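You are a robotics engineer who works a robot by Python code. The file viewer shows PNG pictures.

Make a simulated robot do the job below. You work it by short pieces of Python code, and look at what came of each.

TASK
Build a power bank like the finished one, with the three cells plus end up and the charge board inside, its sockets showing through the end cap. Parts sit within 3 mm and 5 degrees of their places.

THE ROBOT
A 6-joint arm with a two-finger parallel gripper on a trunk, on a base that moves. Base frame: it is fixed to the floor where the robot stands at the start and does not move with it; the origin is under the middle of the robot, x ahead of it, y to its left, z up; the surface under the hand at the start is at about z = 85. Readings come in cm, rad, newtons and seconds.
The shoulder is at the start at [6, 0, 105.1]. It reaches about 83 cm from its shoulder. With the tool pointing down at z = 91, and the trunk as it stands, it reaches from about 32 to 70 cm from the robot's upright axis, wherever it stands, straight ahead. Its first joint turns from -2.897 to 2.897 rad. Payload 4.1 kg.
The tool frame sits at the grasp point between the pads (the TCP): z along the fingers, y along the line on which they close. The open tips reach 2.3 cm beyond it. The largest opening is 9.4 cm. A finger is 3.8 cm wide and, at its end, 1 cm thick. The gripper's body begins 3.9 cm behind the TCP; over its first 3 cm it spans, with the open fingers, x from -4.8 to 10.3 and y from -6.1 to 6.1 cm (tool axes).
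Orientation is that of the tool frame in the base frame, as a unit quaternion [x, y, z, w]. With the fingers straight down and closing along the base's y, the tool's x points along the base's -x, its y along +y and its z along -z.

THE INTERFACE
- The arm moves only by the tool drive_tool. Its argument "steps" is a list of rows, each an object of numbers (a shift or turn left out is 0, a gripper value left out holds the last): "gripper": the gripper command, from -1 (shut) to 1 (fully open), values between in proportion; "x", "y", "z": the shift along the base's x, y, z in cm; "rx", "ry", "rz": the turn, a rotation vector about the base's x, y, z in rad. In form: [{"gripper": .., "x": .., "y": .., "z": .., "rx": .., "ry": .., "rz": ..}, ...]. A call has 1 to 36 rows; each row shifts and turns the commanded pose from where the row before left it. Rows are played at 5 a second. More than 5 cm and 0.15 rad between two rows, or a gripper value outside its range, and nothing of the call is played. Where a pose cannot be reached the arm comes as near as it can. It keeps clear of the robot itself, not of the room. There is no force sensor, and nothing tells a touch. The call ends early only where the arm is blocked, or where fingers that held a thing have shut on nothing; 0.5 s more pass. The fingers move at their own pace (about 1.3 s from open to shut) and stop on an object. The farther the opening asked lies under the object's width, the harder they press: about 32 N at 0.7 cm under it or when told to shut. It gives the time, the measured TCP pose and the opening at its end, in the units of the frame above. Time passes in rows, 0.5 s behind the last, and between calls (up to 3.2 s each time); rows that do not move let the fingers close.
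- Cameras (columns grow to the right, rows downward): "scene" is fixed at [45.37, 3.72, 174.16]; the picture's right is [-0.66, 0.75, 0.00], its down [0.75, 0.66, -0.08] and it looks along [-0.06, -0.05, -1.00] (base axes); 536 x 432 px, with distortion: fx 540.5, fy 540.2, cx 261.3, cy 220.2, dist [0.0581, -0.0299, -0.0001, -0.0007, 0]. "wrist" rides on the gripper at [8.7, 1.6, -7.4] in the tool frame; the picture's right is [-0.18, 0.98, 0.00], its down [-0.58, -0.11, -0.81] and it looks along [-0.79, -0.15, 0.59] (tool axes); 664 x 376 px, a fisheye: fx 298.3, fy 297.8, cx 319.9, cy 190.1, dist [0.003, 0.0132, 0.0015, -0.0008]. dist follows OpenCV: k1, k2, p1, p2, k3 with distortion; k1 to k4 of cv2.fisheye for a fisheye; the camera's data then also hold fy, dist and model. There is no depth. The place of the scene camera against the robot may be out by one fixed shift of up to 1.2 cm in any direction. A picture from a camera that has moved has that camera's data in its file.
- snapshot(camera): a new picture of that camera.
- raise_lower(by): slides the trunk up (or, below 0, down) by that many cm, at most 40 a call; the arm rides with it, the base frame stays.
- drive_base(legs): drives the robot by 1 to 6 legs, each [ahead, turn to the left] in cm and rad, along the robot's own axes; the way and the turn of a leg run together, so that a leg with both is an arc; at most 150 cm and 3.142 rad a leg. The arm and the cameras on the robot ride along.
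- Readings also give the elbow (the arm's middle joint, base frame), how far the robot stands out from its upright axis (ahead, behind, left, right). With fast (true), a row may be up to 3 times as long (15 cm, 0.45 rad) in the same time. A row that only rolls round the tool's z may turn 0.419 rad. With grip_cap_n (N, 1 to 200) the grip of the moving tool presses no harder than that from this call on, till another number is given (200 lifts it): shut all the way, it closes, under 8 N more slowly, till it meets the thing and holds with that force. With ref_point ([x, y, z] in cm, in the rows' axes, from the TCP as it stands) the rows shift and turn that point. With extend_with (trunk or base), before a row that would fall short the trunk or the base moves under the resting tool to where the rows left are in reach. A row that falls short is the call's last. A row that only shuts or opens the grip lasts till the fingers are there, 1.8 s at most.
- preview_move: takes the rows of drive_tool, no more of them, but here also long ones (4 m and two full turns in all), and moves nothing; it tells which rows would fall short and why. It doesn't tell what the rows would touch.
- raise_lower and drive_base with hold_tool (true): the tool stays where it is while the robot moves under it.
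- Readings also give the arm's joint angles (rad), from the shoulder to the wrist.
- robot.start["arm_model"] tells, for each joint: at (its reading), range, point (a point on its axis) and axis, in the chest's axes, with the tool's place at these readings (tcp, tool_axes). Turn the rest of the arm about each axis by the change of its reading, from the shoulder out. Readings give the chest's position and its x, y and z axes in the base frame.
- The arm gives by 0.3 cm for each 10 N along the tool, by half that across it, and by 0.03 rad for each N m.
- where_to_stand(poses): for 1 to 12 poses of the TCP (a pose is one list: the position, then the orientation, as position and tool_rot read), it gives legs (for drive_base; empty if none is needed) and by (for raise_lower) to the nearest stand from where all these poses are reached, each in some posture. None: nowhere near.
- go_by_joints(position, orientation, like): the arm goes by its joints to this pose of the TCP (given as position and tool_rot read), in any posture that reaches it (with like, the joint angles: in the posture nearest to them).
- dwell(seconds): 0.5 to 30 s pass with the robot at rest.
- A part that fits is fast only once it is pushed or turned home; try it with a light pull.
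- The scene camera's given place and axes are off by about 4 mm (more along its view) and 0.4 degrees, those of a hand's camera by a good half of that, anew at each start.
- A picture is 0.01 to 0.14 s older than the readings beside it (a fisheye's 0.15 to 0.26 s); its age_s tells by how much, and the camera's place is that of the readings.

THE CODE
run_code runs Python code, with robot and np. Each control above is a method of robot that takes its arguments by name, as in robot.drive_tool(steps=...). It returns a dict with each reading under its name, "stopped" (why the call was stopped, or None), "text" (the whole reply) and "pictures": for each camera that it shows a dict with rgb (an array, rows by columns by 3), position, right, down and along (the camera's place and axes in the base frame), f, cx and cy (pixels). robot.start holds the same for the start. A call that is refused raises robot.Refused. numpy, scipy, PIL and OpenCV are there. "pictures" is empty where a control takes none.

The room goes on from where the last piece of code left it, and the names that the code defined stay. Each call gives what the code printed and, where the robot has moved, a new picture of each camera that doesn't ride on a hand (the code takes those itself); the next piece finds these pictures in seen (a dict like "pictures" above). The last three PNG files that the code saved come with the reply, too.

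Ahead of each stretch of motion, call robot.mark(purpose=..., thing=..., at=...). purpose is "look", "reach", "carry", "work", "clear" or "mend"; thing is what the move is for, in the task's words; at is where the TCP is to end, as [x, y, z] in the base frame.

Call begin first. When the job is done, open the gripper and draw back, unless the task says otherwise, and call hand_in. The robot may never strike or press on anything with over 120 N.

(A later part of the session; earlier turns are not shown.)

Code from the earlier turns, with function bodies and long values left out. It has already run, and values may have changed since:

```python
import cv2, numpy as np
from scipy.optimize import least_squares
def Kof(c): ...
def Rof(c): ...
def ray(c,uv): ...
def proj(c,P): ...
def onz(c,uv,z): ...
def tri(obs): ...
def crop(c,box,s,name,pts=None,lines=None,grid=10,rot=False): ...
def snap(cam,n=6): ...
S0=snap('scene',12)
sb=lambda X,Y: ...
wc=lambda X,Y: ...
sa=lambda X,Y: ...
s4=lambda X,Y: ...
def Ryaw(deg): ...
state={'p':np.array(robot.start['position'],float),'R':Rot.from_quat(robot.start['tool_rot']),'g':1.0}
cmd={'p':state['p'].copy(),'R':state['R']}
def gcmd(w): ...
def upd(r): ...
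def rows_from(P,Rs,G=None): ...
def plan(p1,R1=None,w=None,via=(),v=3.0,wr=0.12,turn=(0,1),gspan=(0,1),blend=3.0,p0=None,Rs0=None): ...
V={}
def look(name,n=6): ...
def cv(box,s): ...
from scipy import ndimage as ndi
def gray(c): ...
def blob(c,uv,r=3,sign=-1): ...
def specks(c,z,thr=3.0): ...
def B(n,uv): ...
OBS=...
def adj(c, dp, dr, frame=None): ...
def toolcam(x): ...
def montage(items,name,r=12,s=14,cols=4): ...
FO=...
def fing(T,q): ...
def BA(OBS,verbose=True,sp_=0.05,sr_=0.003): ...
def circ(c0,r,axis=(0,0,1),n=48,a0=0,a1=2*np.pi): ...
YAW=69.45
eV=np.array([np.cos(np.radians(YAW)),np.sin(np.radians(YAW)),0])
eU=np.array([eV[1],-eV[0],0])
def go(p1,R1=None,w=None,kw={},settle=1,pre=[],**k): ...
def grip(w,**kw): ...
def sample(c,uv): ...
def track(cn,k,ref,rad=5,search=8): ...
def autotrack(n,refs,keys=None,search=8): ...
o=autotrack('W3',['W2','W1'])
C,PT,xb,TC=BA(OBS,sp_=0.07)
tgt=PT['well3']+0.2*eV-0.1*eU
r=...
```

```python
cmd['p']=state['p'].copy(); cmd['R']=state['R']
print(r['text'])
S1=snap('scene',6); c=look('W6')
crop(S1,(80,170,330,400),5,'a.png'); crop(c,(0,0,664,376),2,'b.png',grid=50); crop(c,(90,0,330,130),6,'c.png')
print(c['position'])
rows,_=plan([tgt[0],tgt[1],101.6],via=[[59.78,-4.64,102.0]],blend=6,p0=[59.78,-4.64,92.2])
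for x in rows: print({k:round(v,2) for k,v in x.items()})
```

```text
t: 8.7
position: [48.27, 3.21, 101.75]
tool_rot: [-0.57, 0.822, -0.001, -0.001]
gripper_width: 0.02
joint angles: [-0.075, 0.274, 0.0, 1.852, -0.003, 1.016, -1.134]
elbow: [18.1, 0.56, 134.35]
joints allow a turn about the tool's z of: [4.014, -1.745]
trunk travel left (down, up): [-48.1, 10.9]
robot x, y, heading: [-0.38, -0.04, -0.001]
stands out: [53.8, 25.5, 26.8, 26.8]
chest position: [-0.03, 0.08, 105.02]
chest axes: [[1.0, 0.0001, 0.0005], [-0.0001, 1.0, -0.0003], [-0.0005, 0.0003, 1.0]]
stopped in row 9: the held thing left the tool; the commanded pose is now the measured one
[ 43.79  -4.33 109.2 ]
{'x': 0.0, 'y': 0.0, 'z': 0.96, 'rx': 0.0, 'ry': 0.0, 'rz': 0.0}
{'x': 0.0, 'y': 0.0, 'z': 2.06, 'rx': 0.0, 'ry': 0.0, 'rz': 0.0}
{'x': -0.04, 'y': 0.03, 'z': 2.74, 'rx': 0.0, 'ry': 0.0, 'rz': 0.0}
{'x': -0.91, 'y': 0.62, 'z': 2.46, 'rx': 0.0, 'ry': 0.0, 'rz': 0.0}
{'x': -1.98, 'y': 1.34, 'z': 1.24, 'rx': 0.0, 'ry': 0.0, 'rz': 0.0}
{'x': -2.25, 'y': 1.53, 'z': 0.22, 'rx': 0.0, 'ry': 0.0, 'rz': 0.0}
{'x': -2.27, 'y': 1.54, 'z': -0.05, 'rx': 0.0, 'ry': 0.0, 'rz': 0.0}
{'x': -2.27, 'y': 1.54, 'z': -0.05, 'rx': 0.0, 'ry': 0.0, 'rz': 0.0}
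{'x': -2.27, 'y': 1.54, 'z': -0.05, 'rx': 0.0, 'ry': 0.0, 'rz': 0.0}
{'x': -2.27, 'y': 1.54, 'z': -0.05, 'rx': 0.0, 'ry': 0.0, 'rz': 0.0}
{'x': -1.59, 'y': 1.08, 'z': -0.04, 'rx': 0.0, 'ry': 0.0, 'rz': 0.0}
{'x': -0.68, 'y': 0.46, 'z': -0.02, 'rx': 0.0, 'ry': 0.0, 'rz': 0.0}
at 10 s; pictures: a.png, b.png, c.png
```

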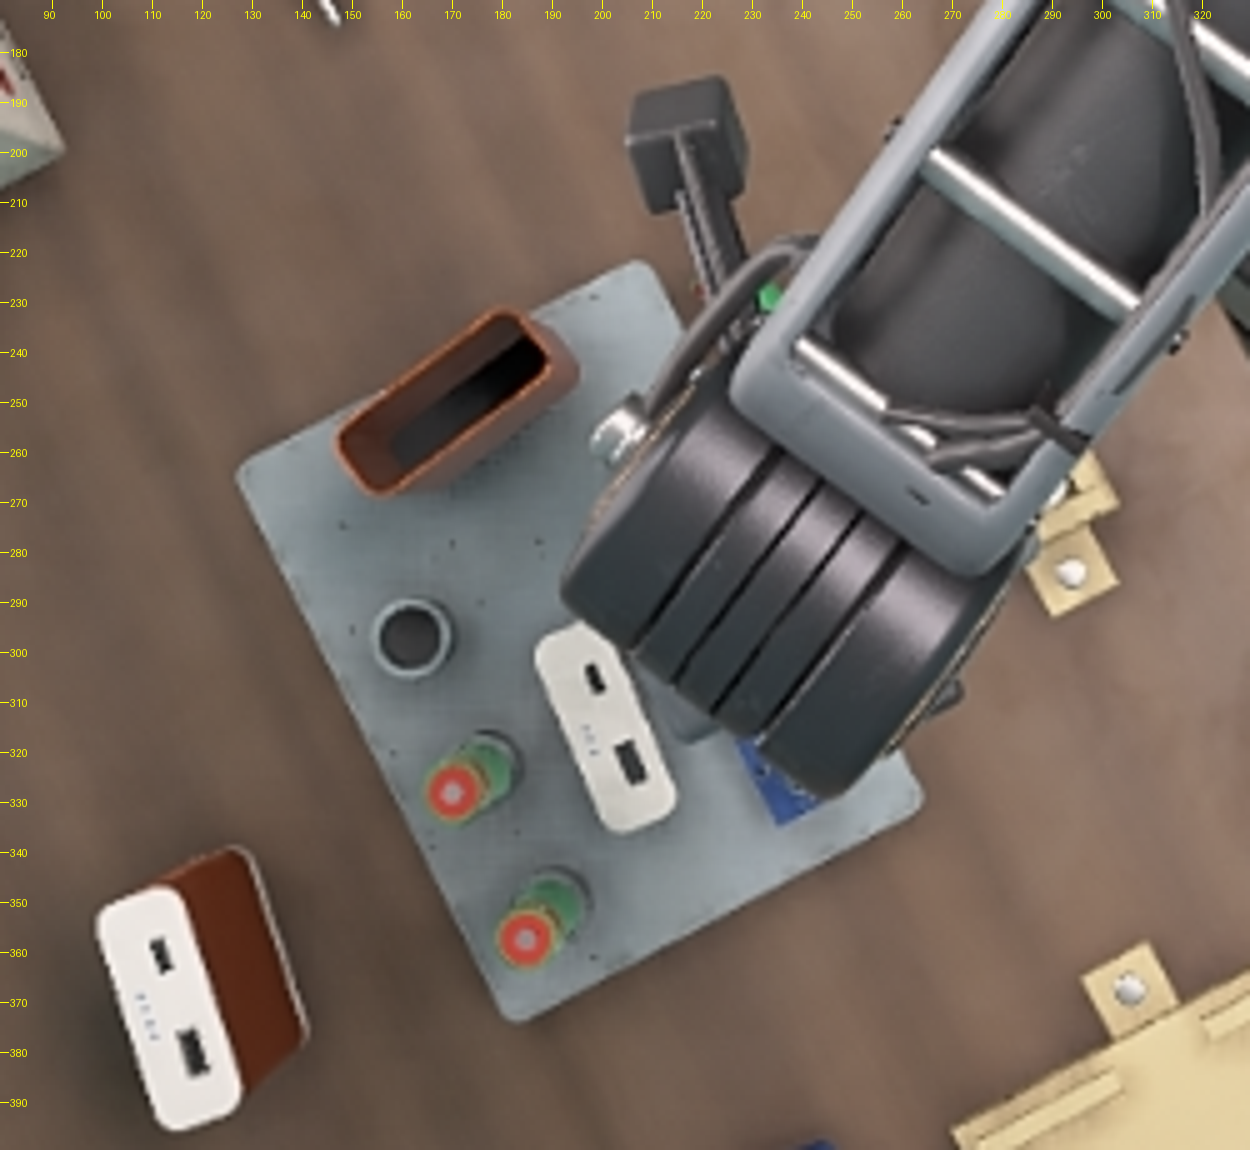

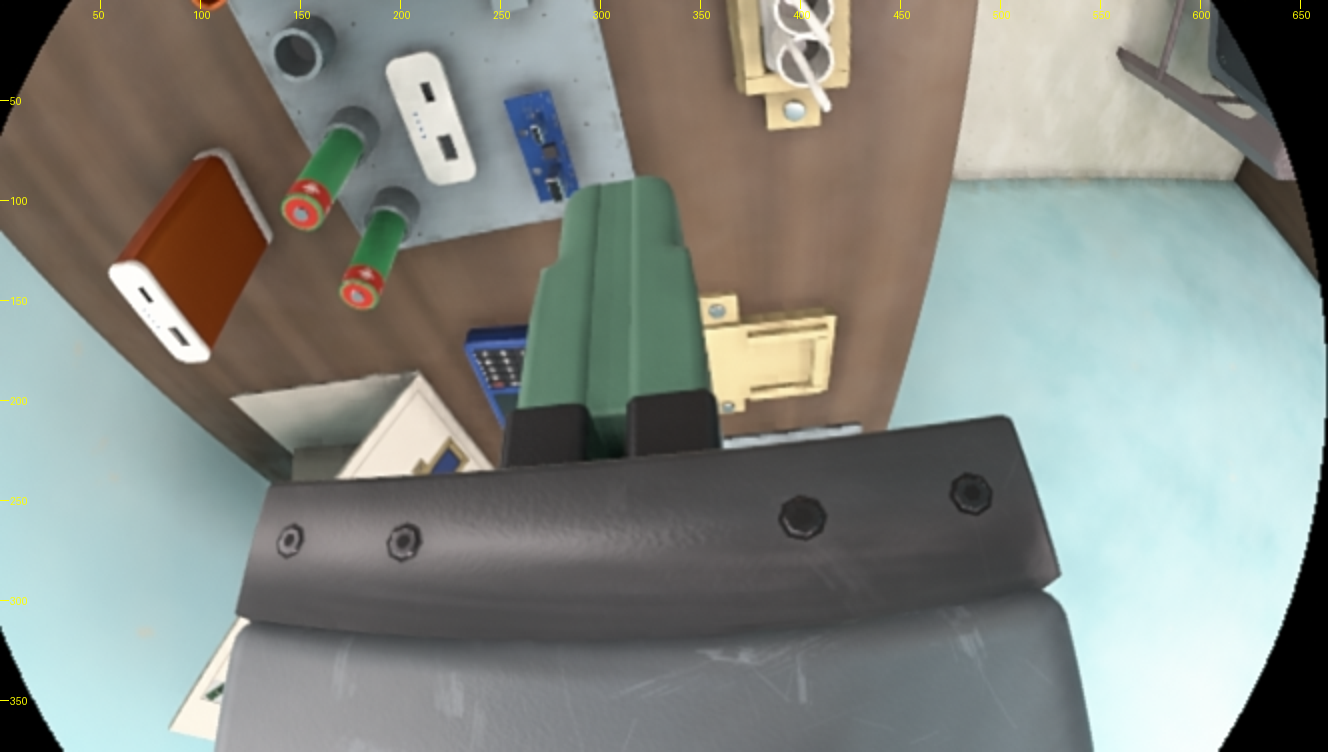

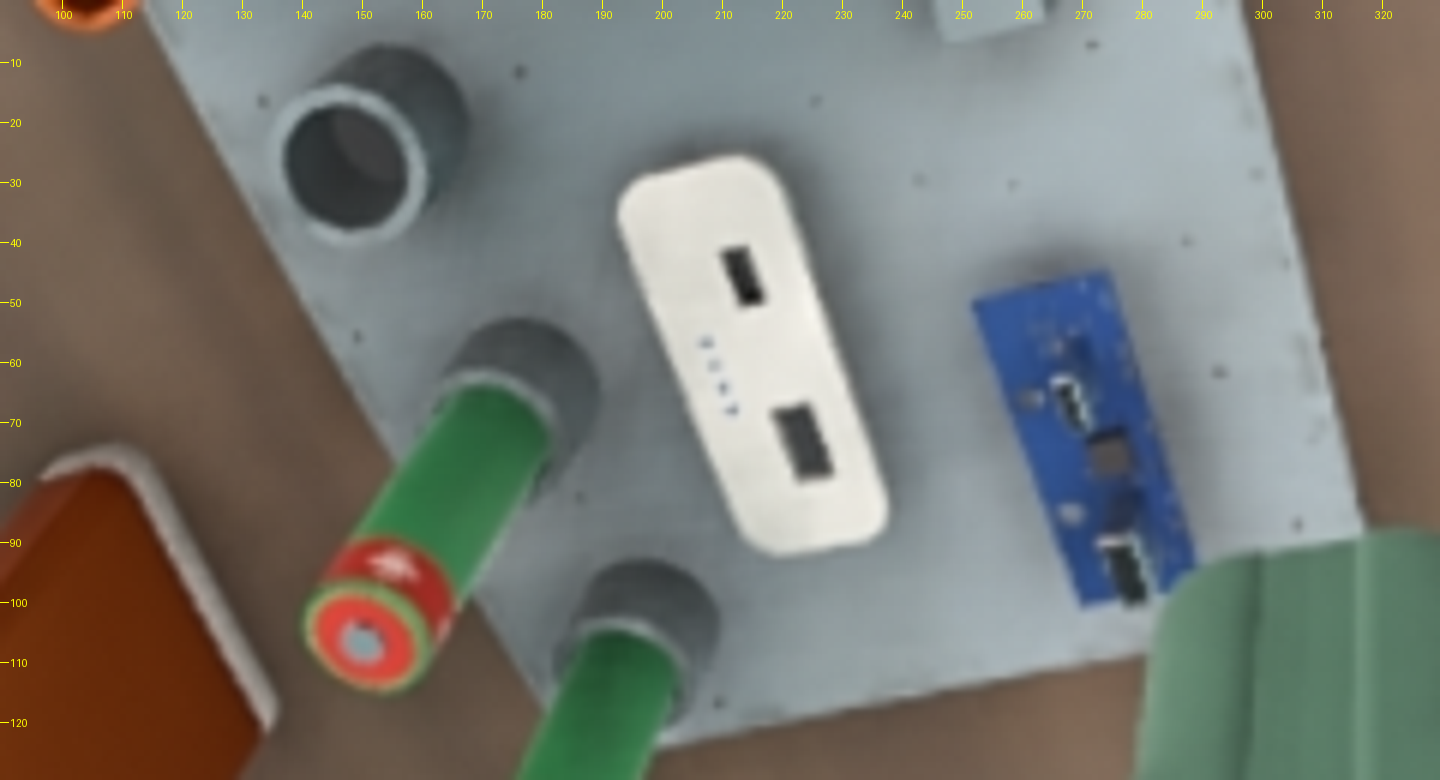

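```python
robot.mark(purpose='mend',thing='fallen cell',at=[42.5,-8.0,101.0])
r=go([42.5,-8.0,101.0],Ryaw(YAW),4.0,settle=2)
S2=snap('scene',8); c=look('W7')
crop(S2,(130,190,320,310),7,'a.png'); crop(c,(0,0,664,376),2,'b.png',grid=50)
```

```text
t 11.7 pos [ 42.45  -7.95 101.09] ypr [69.54  0.16  0.03] w 4.02 stopped None | cmd [ 42.5  -8.  101. ] err [-0.05  0.05  0.09] [0.03 0.16 0.09]
at 12 s; pictures: scene, a.png, b.png
```

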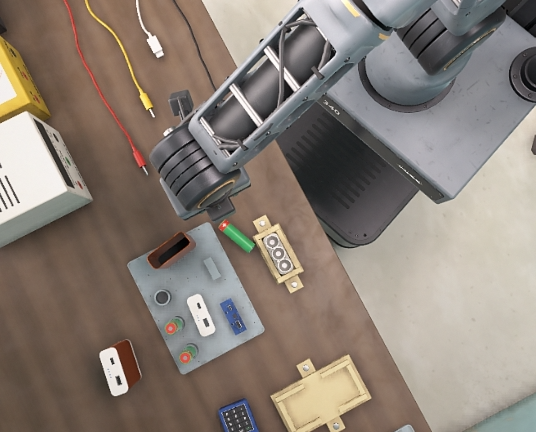

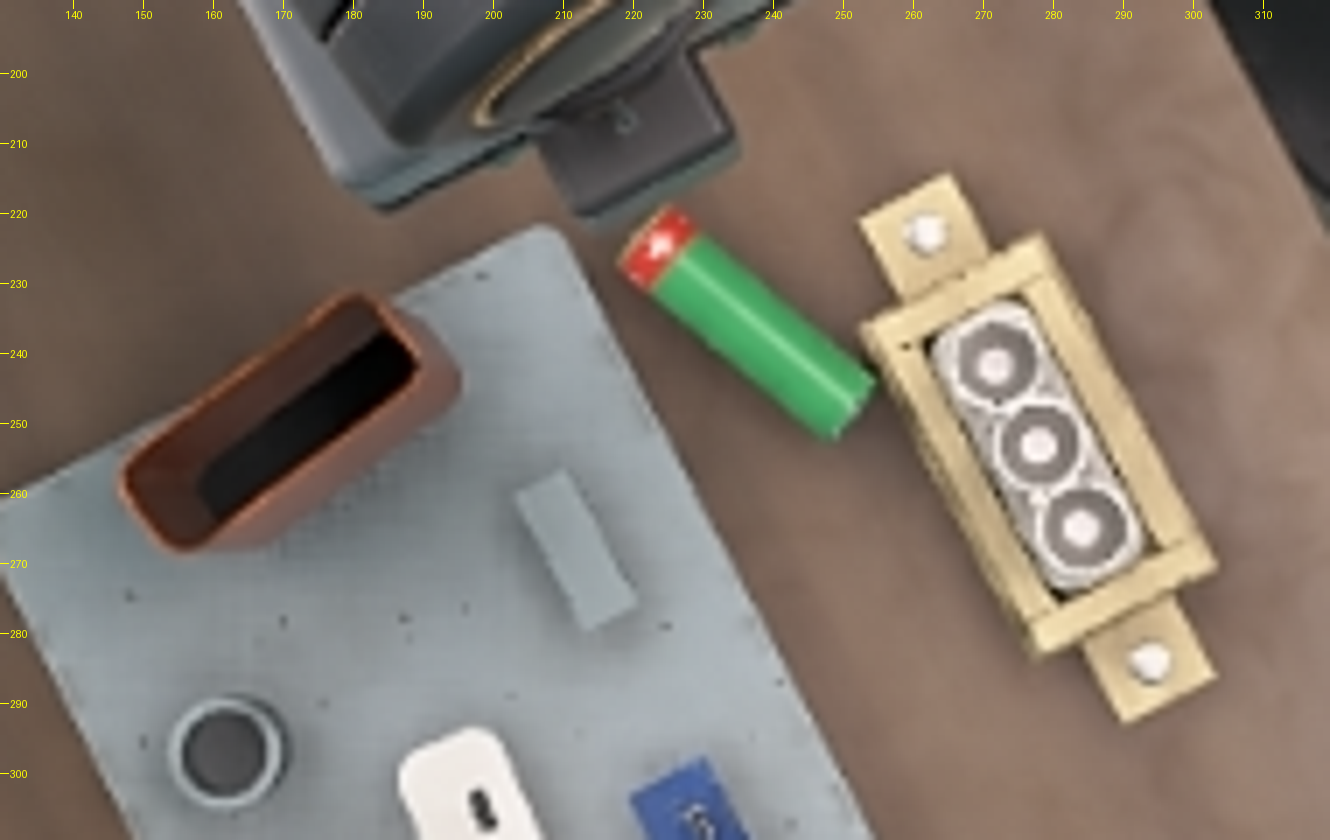

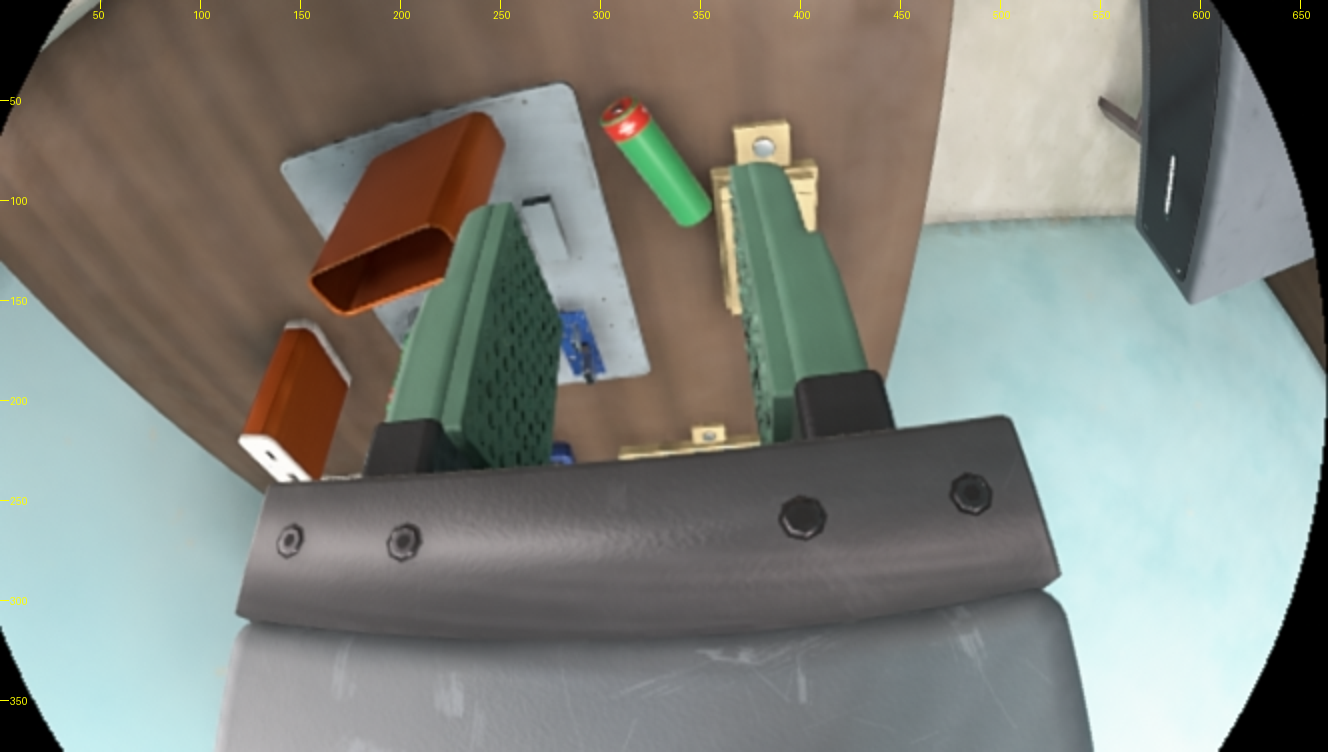

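```python
keys=[k for k in OBS if k!='cell1']
o6=autotrack('W6',['W2','W1'],keys); print(); o7=autotrack('W7',['W2','W1','W0'],keys)
montage([(V['W6'],uv,k) for k,uv in o6.items()],'a.png',r=14,s=7,cols=7)
montage([(V['W7'],uv,k) for k,uv in o7.items()],'b.png',r=14,s=7,cols=7)
crop(V['W7'],(270,35,420,125),9,'c.png')
```

```text
capC W2 [213.41  45.41] 0.953 [ 0.07 -0.26]
capA W1 [223.38  73.36] 0.995 [-0.01 -0.1 ]
sp2 W2 [271.63   7.21] 0.852 [0.42 0.16]
sp3 W2 [292.91  61.53] 0.964 [0.01 0.19]
sp5 W2 [176.    11.54] 0.814 [-0.34 -0.16]
sp6 W2 [299.21  28.48] 0.991 [0.63 0.14]
sp9 W2 [149.18  55.61] 0.839 [-0.29 -0.16]
sp10 W2 [140.31  20.62] 0.806 [6.65 3.71]
screw2 W2 [397.29  54.44] 0.865 [0.69 0.04]
earA W2 [384.35  65.12] 0.988 [0.65 0.69]
earB W2 [410.18  62.34] 0.986 [0.46 0.32]
ps2 W1 [364.24 202.72] 0.935 [-0.17  0.16]
pe1 W2 [348.46 148.14] 0.929 [ 1.72 -0.61]
pe2 W2 [368.15 146.54] 0.986 [-0.27  0.04]
pc1 W2 [417.32 156.77] 0.983 [-0.74  0.17]
b1 W2 [274.89  44.75] 0.954 [1.02 0.29]

sp1 W0 [261.48  50.25] 0.82 [ 0.5  -1.09]
sp3 W2 [305.33 162.2 ] 0.877 [ 0.4  -0.02]
sp4 W1 [173.79  92.56] 0.936 [  1.39 -10.06]
sp6 W2 [311.76 147.86] 0.987 [2.04 5.4 ]
sp8 W2 [314.71 178.  ] 0.86 [0.19 0.8 ]
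sp9 W2 [193.   157.51] 0.824 [2.81 4.59]
earA W2 [365.65 157.35] 0.947 [-8.25 -6.36]
ps1 W2 [353.73 217.73] 0.877 [-0.37  0.53]
pe1 W2 [344.39 213.11] 0.959 [-0.68 -0.15]
pe2 W2 [361.75 212.12] 0.978 [-0.18  0.41]
b1 W2 [291.75 154.74] 0.963 [ 0.59 -0.12]
b4 W2 [297.13 186.47] 0.817 [10.17 -0.72]
at 12 s; pictures: a.png, b.png, c.png
```

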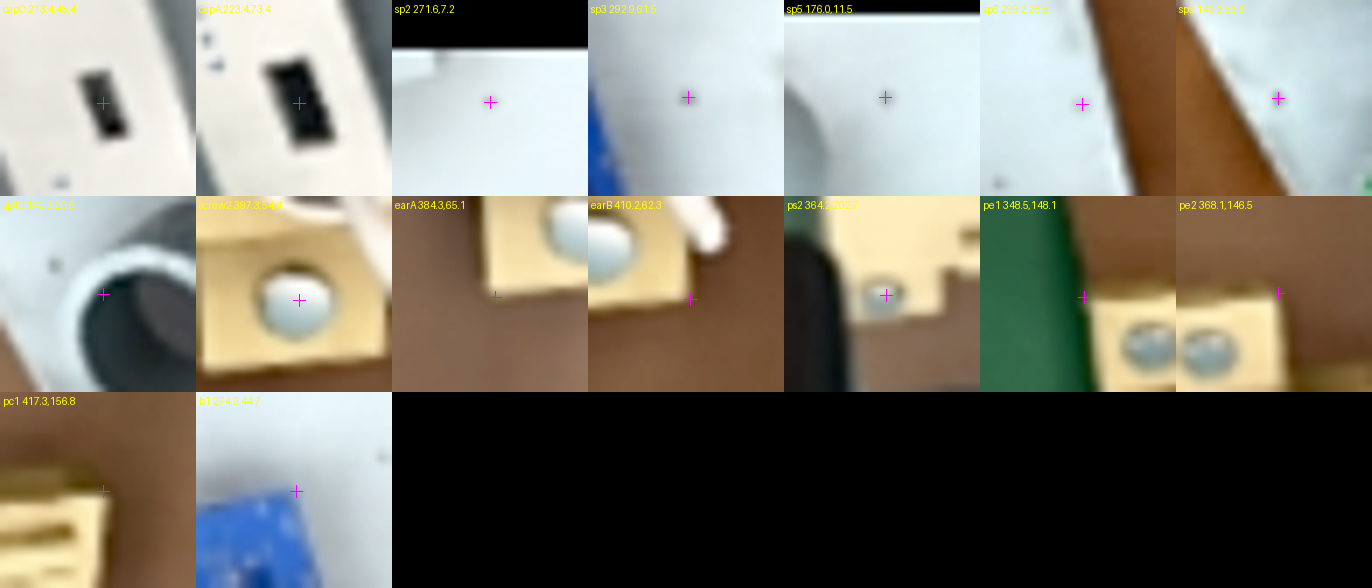

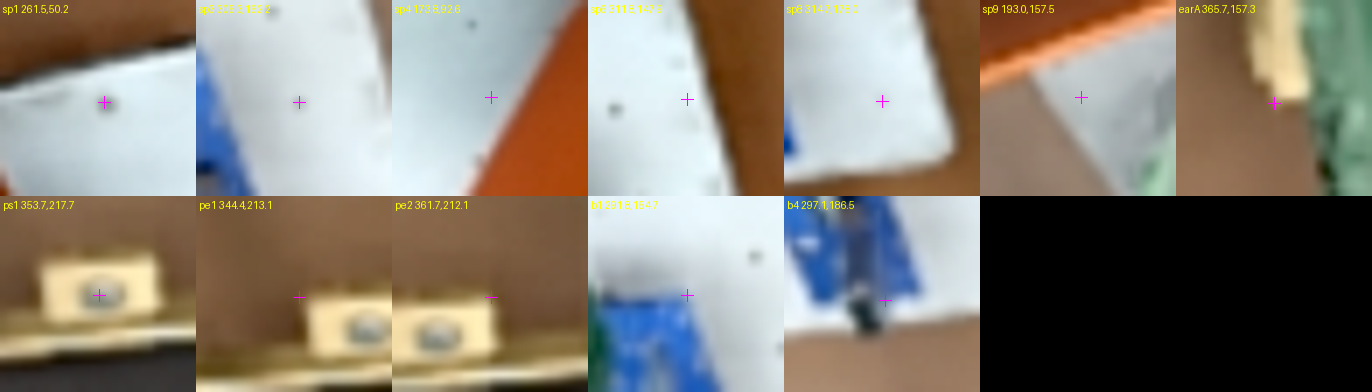

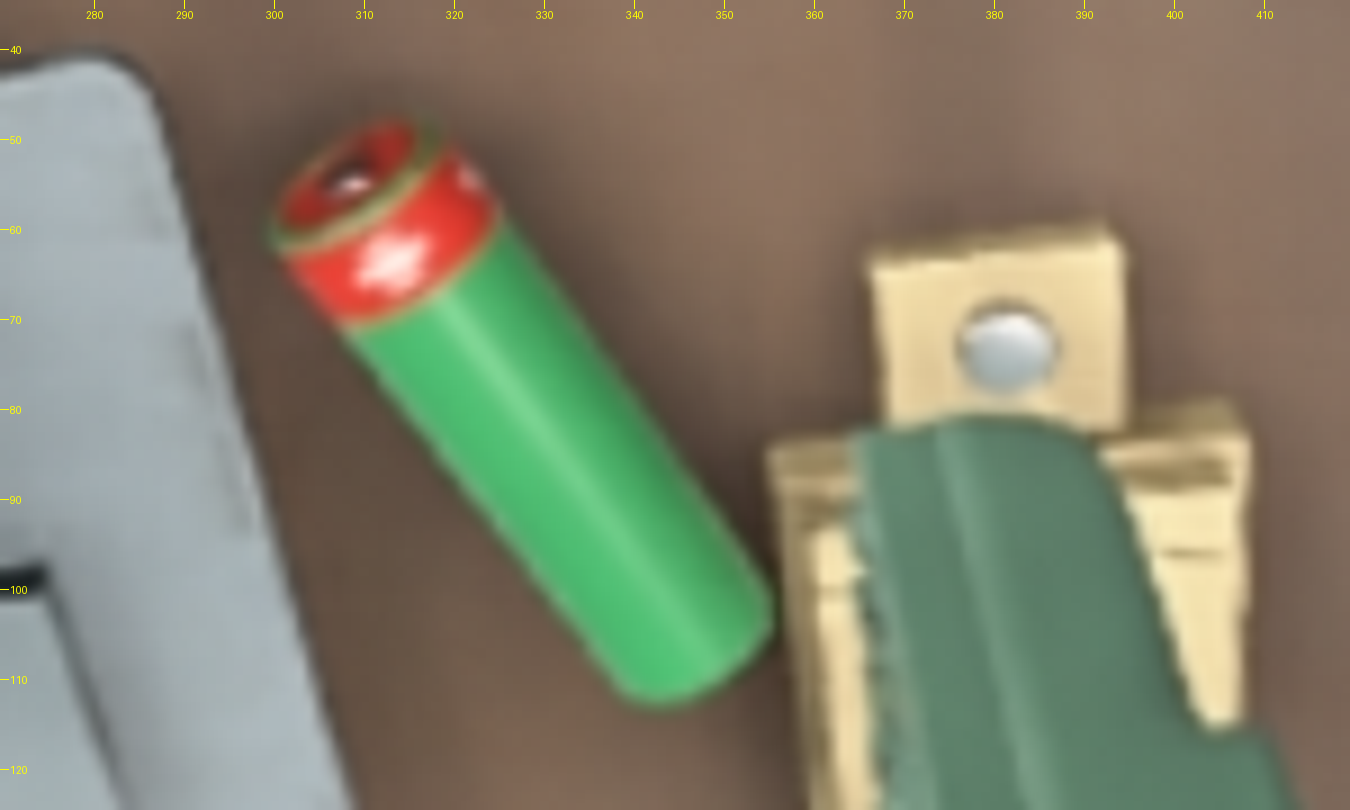

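```python
w6=cv((90,0),6); w7=cv((270,35),9); s2=cv((130,190),7)
for k in('capC','capA','sp2','sp3','sp5','sp6','sp9','pe2','pc1','earB'): OBS[k]['W6']=tuple(o6[k])
OBS['sp10']['W6']=B('W6',w6(263,101)); OBS['sp8']['W6']=B('W6',w6(1298,524)); OBS['sp7']['W6']=B('W6',w6(816,101))
OBS['cell2']['W6']=w6(362,642); OBS['screw2']['W6']=(396.9,54.9); OBS['earA']['W6']=(383.3,65.0)
OBS['sp11']={'S0':(182.82,335.97),'W6':B('W6',w6(580,497))}; OBS['sp12']={'S0':(198.25,361.03),'W6':B('W6',w6(719,703))}
for k in('sp3','sp8','pe2','ps1'): OBS[k]['W7']=tuple(o7[k])
OBS['sp1']['W7']=B('W7',(262,50.5)); OBS['sp4']['W7']=B('W7',(172.2,101.7))
OBS['sp13']={'W1':(271.27,9.88),'W7':B('W7',(171,82.2))}
OBS['screw1']={'S0':sa(245,202),'W7':w7(1007,350)}
OBS['earC']={'S0':sa(136,181),'W7':w7(868,270)}; OBS['earD']={'S0':sa(281,104),'W7':w7(1125,245)}
OBS['fplus']={'S0':s2(660,245),'W7':w7(392,260)}
C,PT,xb,TC=BA(OBS,sp_=0.07)
CS=C['S0']
def withrgb(cam,img): c=dict(cam); c['rgb']=img['rgb']; return c
crop(V['W6'],(355,0,440,75),12,'a.png',pts=proj(C['W6'],[PT[k] for k in('well2','well3','post1','post2')]))
crop(V['W7'],(135,40,275,170),8,'b.png')
```

```text
cost 228.96236264421447 226
scene [-0.45  0.04  0.94] [ 0.18  0.2  -0.19] mount [-0.03  0.08  0.46] [-0.27  0.31  0.35] sd [0.03 0.05 0.07] [0.1  0.12 0.09] fing [ 0.12 -0.04 -0.01]
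W0 tool seen - cmd [ 0.   -0.05  0.08] [-0.19 -0.02 -0.08]  - read [ 0.   -0.05  0.08]
W1 tool seen - cmd [-0.12 -0.16  0.31] [-0.09  0.22 -0.69]  - read [-0.09 -0.12  0.15]
W2 tool seen - cmd [ 0.08 -0.03  0.02] [ 0.05 -0.   -0.15]  - read [-0.07 -0.07 -0.08]
W3 tool seen - cmd [0.13 0.09 0.03] [-0.14  0.16  0.11]  - read [ 0.06  0.04 -0.02]
W6 tool seen - cmd [ 0.14 -0.06  0.08] [-0.02 -0.11  0.07]  - read [ 0.14 -0.06  0.08]
W7 tool seen - cmd [ 0.12 -0.03 -0.05] [0.12 0.36 0.06]  - read [ 0.17 -0.08 -0.14]
cell1 [59.79 -4.66 92.04] [0.06 0.06 0.1 ] maxres 0.20
cell2 [61.49 -0.21 92.04] [0.07 0.07 0.1 ] maxres 0.20
cell3 [63.17  4.26 92.03] [0.07 0.08 0.1 ] maxres 0.21
capC [57.01  0.52 86.29] [0.06 0.07 0.11] maxres 0.18
capA [58.18  3.13 86.37] [0.07 0.07 0.12] maxres 0.08
sp1 [47.99 -7.77 85.59] [0.05 0.06 0.11] maxres 0.51
sp2 [51.21  0.83 85.59] [0.05 0.07 0.11] maxres 0.10
sp3 [52.66  6.01 85.59] [0.06 0.08 0.11] maxres 0.65
sp4 [58.82 -8.75 85.59] [0.07 0.06 0.11] maxres 1.29
sp5 [57.73 -3.85 85.59] [0.06 0.06 0.11] maxres 0.28
sp6 [50.47  3.62 85.58] [0.06 0.07 0.11] maxres 0.38
sp7 [54.72 -0.75 85.59] [0.06 0.06 0.11] maxres 0.14
sp8 [53.2   8.94 85.59] [0.06 0.09 0.11] maxres 0.16
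sp9 [63.06 -2.69 85.59] [0.08 0.07 0.11] maxres 0.31
sp10 [61.1  -6.33 85.59] [0.07 0.06 0.11] maxres 0.17
screw2 [44.44  9.71 85.91] [0.06 0.09 0.11] maxres 0.21
earA [45.92 10.21 85.77] [0.06 0.09 0.11] maxres 0.28
earB [43.65 11.11 85.7 ] [0.06 0.09 0.12] maxres 0.34
ps1 [53.05 19.66 85.89] [0.08 0.12 0.12] maxres 0.45
ps2 [56.55 29.01 85.92] [0.1  0.15 0.14] maxres 0.16
pe1 [53.81 18.3  85.65] [0.08 0.11 0.12] maxres 0.42
pe2 [51.53 19.16 85.7 ] [0.08 0.12 0.12] maxres 0.31
pc1 [46.92 23.28 86.09] [0.08 0.13 0.12] maxres 0.26
b1 [52.74  3.44 86.41] [0.06 0.07 0.11] maxres 0.39
b2 [54.59  2.77 86.36] [0.06 0.07 0.11] maxres 0.27
b4 [56.61  7.99 86.39] [0.07 0.09 0.11] maxres 0.46
ind [54.42  5.86 86.68] [0.06 0.08 0.11] maxres 0.51
post1 [42.68  3.34 94.1 ] [0.06 0.07 0.1 ] maxres 0.05
post2 [43.42  5.29 94.1 ] [0.06 0.08 0.09] maxres 0.28
well1 [41.74  2.55 88.39] [0.06 0.07 0.11] maxres 0.12
well2 [42.49  4.47 88.39] [0.06 0.08 0.11] maxres 0.19
well3 [43.22  6.44 88.39] [0.06 0.08 0.11] maxres 0.20
sp11 [62.36  1.86 85.59] [0.08 0.07 0.11] maxres 0.27
sp12 [63.6   6.36 85.59] [0.08 0.08 0.11] maxres 0.17
sp13 [ 56.55 -10.41  85.6 ] [0.09 0.07 0.11] maxres 3.75
screw1 [40.46 -0.68 85.78] [0.06 0.07 0.12] maxres 0.08
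earC [41.28 -2.09 85.68] [0.06 0.07 0.13] maxres 0.13
earD [38.98 -1.24 85.77] [0.06 0.08 0.13] maxres 0.27
fplus [44.74 -4.99 86.81] [0.05 0.06 0.12] maxres 0.17
at 12 s; pictures: a.png, b.png
```

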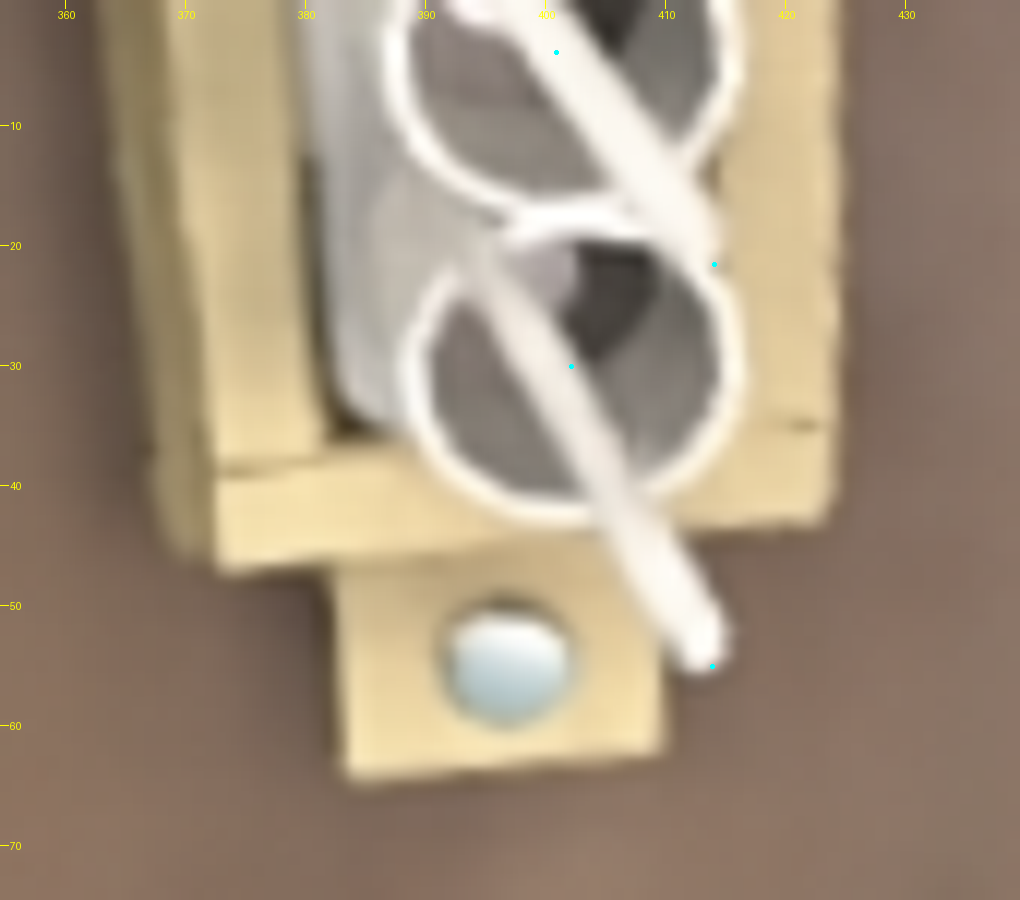

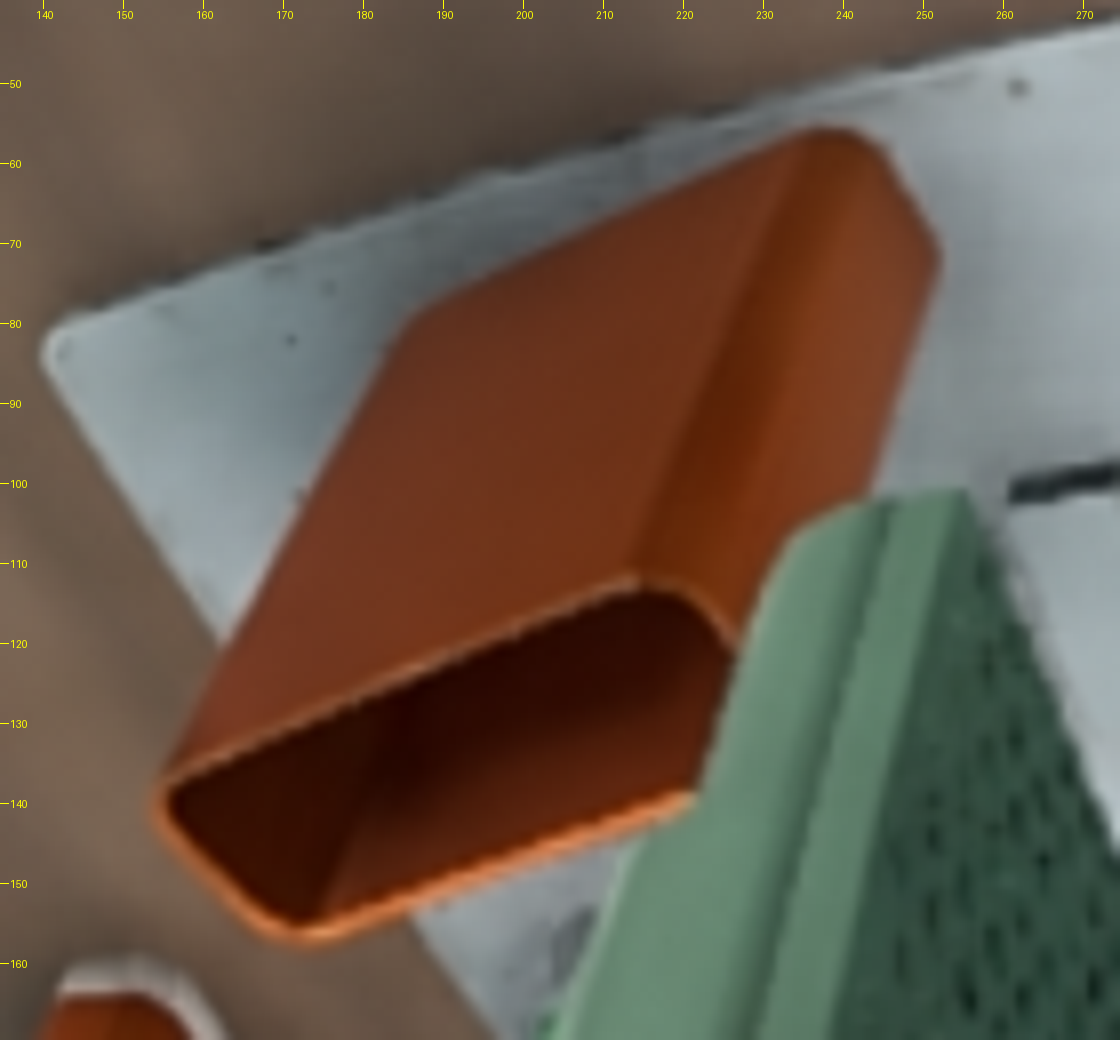

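```python
OBS['sp13']['W1']=(268.25,17.94); del OBS['sp4']['W7']
OBS['sp14']={'W1':(271.27,9.88),'W7':B('W7',(175.7,75.6))}
w6a=cv((355,0),12); OBS['well3']['W6']=w6a(573,366); OBS['post2']['W6']=w6a(709,661)
C,PT,xb,TC=BA(OBS,sp_=0.07,verbose=False); CS=C['S0']
for k in('cell2','cell3','well1','well2','well3','post1','post2','fplus','sp1'): print(k,PT[k])
def rrect(a,b,r,n=7,m=10):
    pts=[]
    cs=[(a-r,b-r),(-a+r,b-r),(-a+r,-b+r),(a-r,-b+r)]
    for i,(cx,cy) in enumerate(cs):
        t=np.linspace(i*np.pi/2,(i+1)*np.pi/2,n); arc=np.c_[cx+r*np.cos(t),cy+r*np.sin(t)]; pts+=list(arc)
        nx=np.array(cs[(i+1)%4])+r*np.array([np.cos(t[-1]),np.sin(t[-1])]); mm=m*3 if i%2==0 else m
        pts+=[arc[-1]+(nx-arc[-1])*f for f in np.linspace(0,1,mm+2)[1:-1]]
    return np.array(pts)
def place(p2,x,y,z,deg):
    t=np.radians(deg); R=np.array([[np.cos(t),-np.sin(t)],[np.sin(t),np.cos(t)]]); q=p2@R.T+[x,y]; return np.c_[q,np.full(len(q),z)]
def normals(uv):
    t=np.gradient(uv,axis=0); t/=np.linalg.norm(t,axis=1)[:,None]+1e-12; return np.c_[t[:,1],-t[:,0]]
def find_edges(c,uv,nrm,kind,rng=3.0,thr=4,wv=None):
    s=np.arange(-rng-1,rng+1.01,0.125); pts=uv[:,None,:]+s[None,:,None]*nrm[:,None,:]
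    if 'spl' not in c or c.get('splid') is not c['rgb']:
        c['spl']=[ndi.spline_filter(c['rgb'][...,k],3) for k in range(3)]; c['splid']=c['rgb']
    I=np.stack([ndi.map_coordinates(c['spl'][k],[pts[...,1],pts[...,0]],order=3,mode='nearest',prefilter=False) for k in range(3)],-1)
    w=np.array([.299,.587,.114]) if wv is None else np.array(wv,float)
    if kind=='ridge': g=-ndi.gaussian_filter1d(I@w,6,axis=1,order=2)*64
    elif kind=='edge': g=np.linalg.norm(ndi.gaussian_filter1d(I,3,axis=1,order=1),axis=2)*8/1.7
    else: g=kind*ndi.gaussian_filter1d(I@w,3,axis=1,order=1)*8
    m=np.abs(s)<=rng; g=g[:,m]; s=s[m]; j=g.argmax(1); ok=(j>0)&(j<len(s)-1)&(g.max(1)>thr)
    jj=np.clip(j,1,len(s)-2); ar=np.arange(len(j)); a,b,cc=g[ar,jj-1],g[ar,jj],g[ar,jj+1]
    off=s[jj]+0.125*np.clip(0.5*(a-cc)/(a-2*b+cc-1e-9),-1,1)
    H,W=c['rgb'].shape[:2]; ok&=(uv[:,0]>2)&(uv[:,1]>2)&(uv[:,0]<W-3)&(uv[:,1]<H-3)
    return uv+off[:,None]*nrm,ok
def efit(model,x0,sig,rngs=(3,2,1.5,1.2),px=0.3,quiet=False):
    # model(x) -> list of dict(c, uv, kind, [mask fn], [wv])
    x=np.array(x0,float); x0=x.copy(); sig=np.array(sig,float)
    for rng in rngs:
        M=model(x); T=[]
        for m in M:
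            n=normals(m['uv']); e,ok=find_edges(m['c'],m['uv'],n,m['kind'],rng,m.get('thr',4),m.get('wv'))
            if 'mask' in m: ok&=m['mask'](m['uv'])
            T.append((e,n,ok))
        def f(x): return np.concatenate([(((m['uv']-e)*n).sum(1)/px)[ok] for m,(e,n,ok) in zip(model(x),T)]+[np.tile((x-x0)/sig/4,16)])
        s=least_squares(f,x,loss='cauchy',f_scale=1.5,x_scale='jac'); x=s.x
    sd=np.sqrt(np.diag(np.linalg.pinv(s.jac.T@s.jac)))
    M=model(x)
    if not quiet: print('n/med',[(int(ok.sum()),round(float(np.median(np.abs(((m['uv']-e)*n).sum(1)[ok]))),2) if ok.any() else None) for m,(e,n,ok) in zip(M,T)])
    return x,sd,M,T
CS2=withrgb(CS,S2)
def mshell(x):
    a,b,r,z=x[:4]; p=rrect(a,b,r); A=place(p,x[4],x[5],z,x[6]); Bq=place(p,x[7],x[8],z,x[9])
    return [dict(c=C[n],uv=proj(C[n],A),kind='ridge',wv=[1,0,-1],thr=2) for n in('S0','W0','W1','W2')]+[dict(c=CS2,uv=proj(CS2,Bq),kind='ridge',wv=[1,0,-1],thr=2),dict(c=C['W7'],uv=proj(C['W7'],Bq),kind='ridge',wv=[1,0.3,-0.7],thr=2,mask=lambda uv:uv[:,0]<220)]
xs,sd,M,T=efit(mshell,[3.45,1.25,.55,93.4,53.1,-7.1,-17,52.8,-7.8,-9],[.5]*4+[1,1,10]*2,rngs=(5,4,3,2,1.5))
print(xs,sd)
crop(C['W1'],(270,0,370,70),10,'a.png',lines=[M[2]['uv']]); 
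def cyl_lines(c,p0,p1,r,n=20):
    p0=np.array(p0,float); p1=np.array(p1,float); a=(p1-p0)/np.linalg.norm(p1-p0); d=c['position']-p0; d=d-a*(d@a); D=np.linalg.norm(d); d/=D; e=np.cross(a,d)
    k=r/D; t=np.linspace(0,1,n)[:,None]
    return [proj(c,p0+(p1-p0)*t+r*(k*d+sg*np.sqrt(1-k*k)*e)) for sg in(1,-1)]
def arc(c,p,a,r,half=80,n=25,far=False):
    a=np.array(a,float); a/=np.linalg.norm(a); d=c['position']-p; d=d-a*(d@a); d/=np.linalg.norm(d); e=np.cross(a,d)
    if far: d=-d
    t=np.radians(np.linspace(-half,half,n)); return proj(c,p+r*(np.outer(np.cos(t),d)+np.outer(np.sin(t),e)))
def mfall(x):
    p=np.array([x[0],x[1],x[2]]); a=np.array([np.cos(np.radians(x[3])),np.sin(np.radians(x[3])),0]); M=[]
    for c in(CS2,C['W7']):
        M+=[dict(c=c,uv=l,kind='edge') for l in cyl_lines(c,p+a*.4,p+a*5,x[4])]
        M+=[dict(c=c,uv=arc(c,p,a,x[4],60),kind='edge'),dict(c=c,uv=arc(c,p+a*x[5],a,x[4],60),kind='edge')]
    return M
p=onz(CS,[s2(855,411),s2(642,232)],85.9); print(p)
xf,sd,M,T=efit(mfall,[p[0,0],p[0,1],85.9,np.degrees(np.arctan2(*(p[1]-p[0])[1::-1])),.9,5.3],[1,1,1,10,.1,.3]); print(xf,sd)
crop(C['W7'],(290,35,370,125),10,'b.png',lines=[m['uv'] for m in M[4:]])
print('tray corner etc',onz(CS,[s2(548,226),s2(875,835)],85.6),'nest',onz(CS,[s2(858,327),s2(1035,660),s2(857,218)],86))
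```

```text
cost 98.85766316960263 230
scene [-0.28 -0.07  0.91] [ 0.11  0.07 -0.23] mount [-0.01  0.08  0.47] [-0.2   0.22  0.22] sd [0.03 0.05 0.07] [0.1  0.11 0.09] fing [ 0.12 -0.04 -0.01]
W0 tool seen - cmd [ 0.04 -0.04  0.08] [-0.13 -0.07 -0.03]  - read [ 0.04 -0.04  0.08]
W1 tool seen - cmd [-0.17 -0.18  0.33] [-0.04  0.2  -0.75]  - read [-0.14 -0.14  0.17]
W2 tool seen - cmd [ 0.09 -0.06  0.02] [ 0.07  0.04 -0.16]  - read [-0.06 -0.1  -0.08]
W3 tool seen - cmd [0.14 0.03 0.03] [-0.09  0.2   0.08]  - read [ 0.07 -0.02 -0.02]
W6 tool seen - cmd [ 0.13 -0.05  0.07] [-0.04 -0.04  0.04]  - read [ 0.13 -0.05  0.07]
W7 tool seen - cmd [ 0.08  0.05 -0.04] [-0.15  0.05  0.26]  - read [ 0.13 -0.   -0.13]
cell2 [61.52 -0.21 91.98]
cell3 [63.2   4.27 91.98]
well1 [41.72  2.54 88.32]
well2 [42.48  4.46 88.31]
well3 [43.21  6.44 88.31]
post1 [42.65  3.35 94.03]
post2 [43.41  5.28 94.05]
fplus [44.77 -5.02 86.86]
sp1 [48.07 -7.77 85.51]
n/med [(108, 0.13), (108, 0.27), (106, 0.22), (42, 0.39), (108, 0.09), (84, 0.18)]
[  3.28   1.19   0.7   93.26  53.15  -7.24 -22.32  53.08  -8.02 -10.93] [0.   0.   0.02 0.01 0.   0.   0.09 0.01 0.   0.12]
[[44.65  0.81 85.9 ]
 [44.83 -5.63 85.9 ]]
n/med [(20, 0.06), (20, 0.25), (25, 0.45), (19, 0.14), (20, 0.07), (20, 0.19), (24, 0.18), (23, 0.16)]
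[ 44.71   0.8   86.   -88.28   0.93   5.38] [0.01 0.01 0.02 0.15 0.   0.01]
tray corner etc [[46.17 -7.38 85.6 ]
 [51.59  7.6  85.6 ]] nest [[43.16 -0.42 86.  ]
 [46.17  7.69 86.  ]
 [41.29 -2.12 86.  ]]
at 12 s; pictures: a.png, b.png
```

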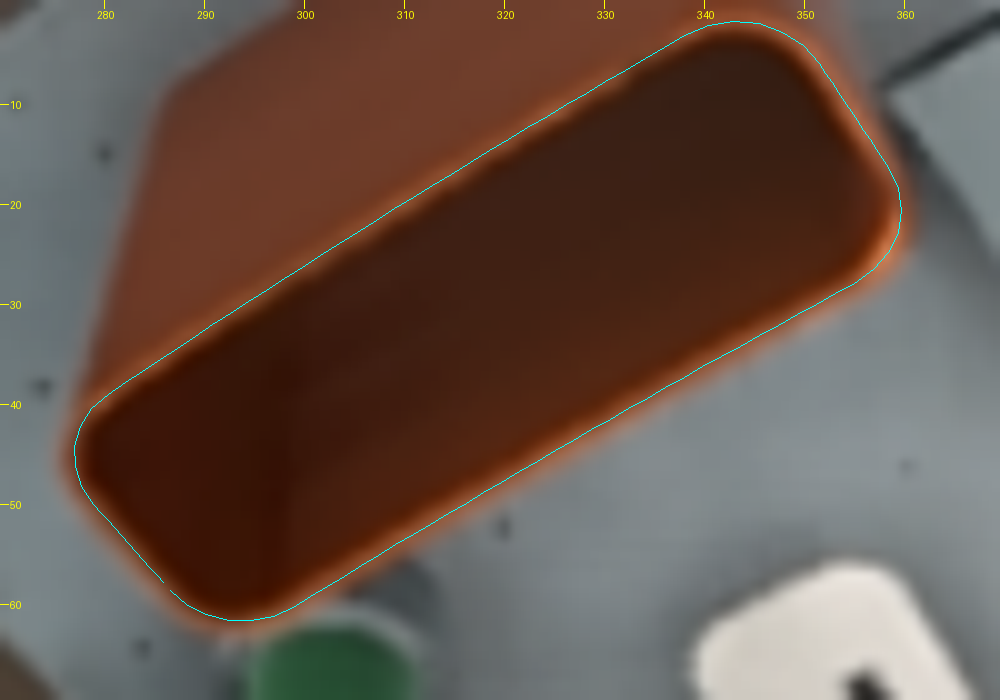

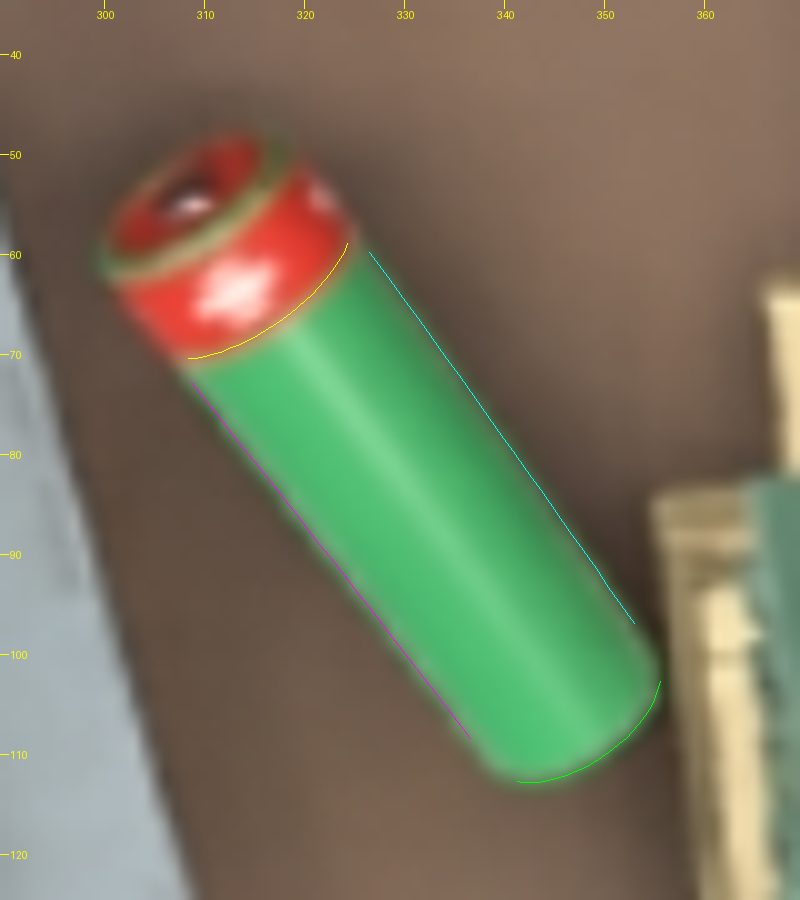

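```python
print('rail lower edge',onz(TC,[(136,241.5),(320,229),(503,208)],-3.9))
for uv in [(118,307),(529,287),(120,316),(530,300),(108,375),(546,375)]:
    d=ray(TC,uv)[0]
    print(uv,[np.round(TC['position']+d*(x-TC['position'][0])/d[0],1) for x in(2,3,3.5,4)])
def toolpts(n,P): return C[n]['vR'].apply(P)+C[n]['vp']
def box(x0,x1,y0,y1,z): return np.array([[x0,y0,z],[x1,y0,z],[x1,y1,z],[x0,y1,z],[x0,y0,z]])
crop(S2,(130,70,280,240),7,'a.png',lines=[proj(CS,toolpts('W7',box(-4.8,10.3,-6.1,6.1,z))) for z in(-3.9,-6.9)])
for z in(-3.9,-6.9,-9):
    q=onz(CS,[s2(378,215),s2(580,222),s2(742,155),s2(240,5)],C['W7']['vp'][2]-z); print(z,C['W7']['vR'].inv().apply(q-C['W7']['vp']))
crop(S0,(60,0,260,200),6,'b.png',lines=[proj(CS,toolpts('W0',box(-4.8,10.3,-6.1,6.1,z))) for z in(-3.9,-6.9)])
```

```text
rail lower edge [[ 2.33 -5.01 -3.9 ]
 [ 2.34  0.49 -3.9 ]
 [ 2.28  4.9  -3.9 ]]
(118, 307) [array([ 2. , -5.4, -5.9]), array([ 3. , -4.3, -6.1]), array([ 3.5, -3.7, -6.2]), array([ 4. , -3.2, -6.3])]
(529, 287) [array([ 2. ,  5.1, -5.8]), array([ 3. ,  4.5, -6. ]), array([ 3.5,  4.2, -6.2]), array([ 4. ,  4. , -6.3])]
(120, 316) [array([ 2. , -5.3, -6.1]), array([ 3. , -4.2, -6.3]), array([ 3.5, -3.6, -6.4]), array([ 4. , -3.1, -6.4])]
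(530, 300) [array([ 2. ,  5. , -6.1]), array([ 3. ,  4.5, -6.3]), array([ 3.5,  4.2, -6.4]), array([ 4. ,  3.9, -6.5])]
(108, 375) [array([ 2. , -5.3, -7.8]), array([ 3. , -4.2, -7.7]), array([ 3.5, -3.7, -7.7]), array([ 4. , -3.1, -7.6])]
(546, 375) [array([ 2. ,  5. , -7.8]), array([ 3. ,  4.5, -7.7]), array([ 3.5,  4.2, -7.7]), array([ 4. ,  3.9, -7.6])]
-3.9 [[-2.32 -4.82 -3.91]
 [-4.15 -1.66 -3.91]
 [-4.45  1.5  -3.91]
 [ 2.26 -5.25 -3.89]]
-6.9 [[-2.72 -4.55 -6.91]
 [-4.47 -1.53 -6.91]
 [-4.76  1.49 -6.91]
 [ 1.66 -4.97 -6.9 ]]
-9 [[-3.   -4.37 -9.01]
 [-4.69 -1.44 -9.01]
 [-4.97  1.48 -9.01]
 [ 1.23 -4.77 -9.  ]]
at 12 s; pictures: a.png, b.png
```

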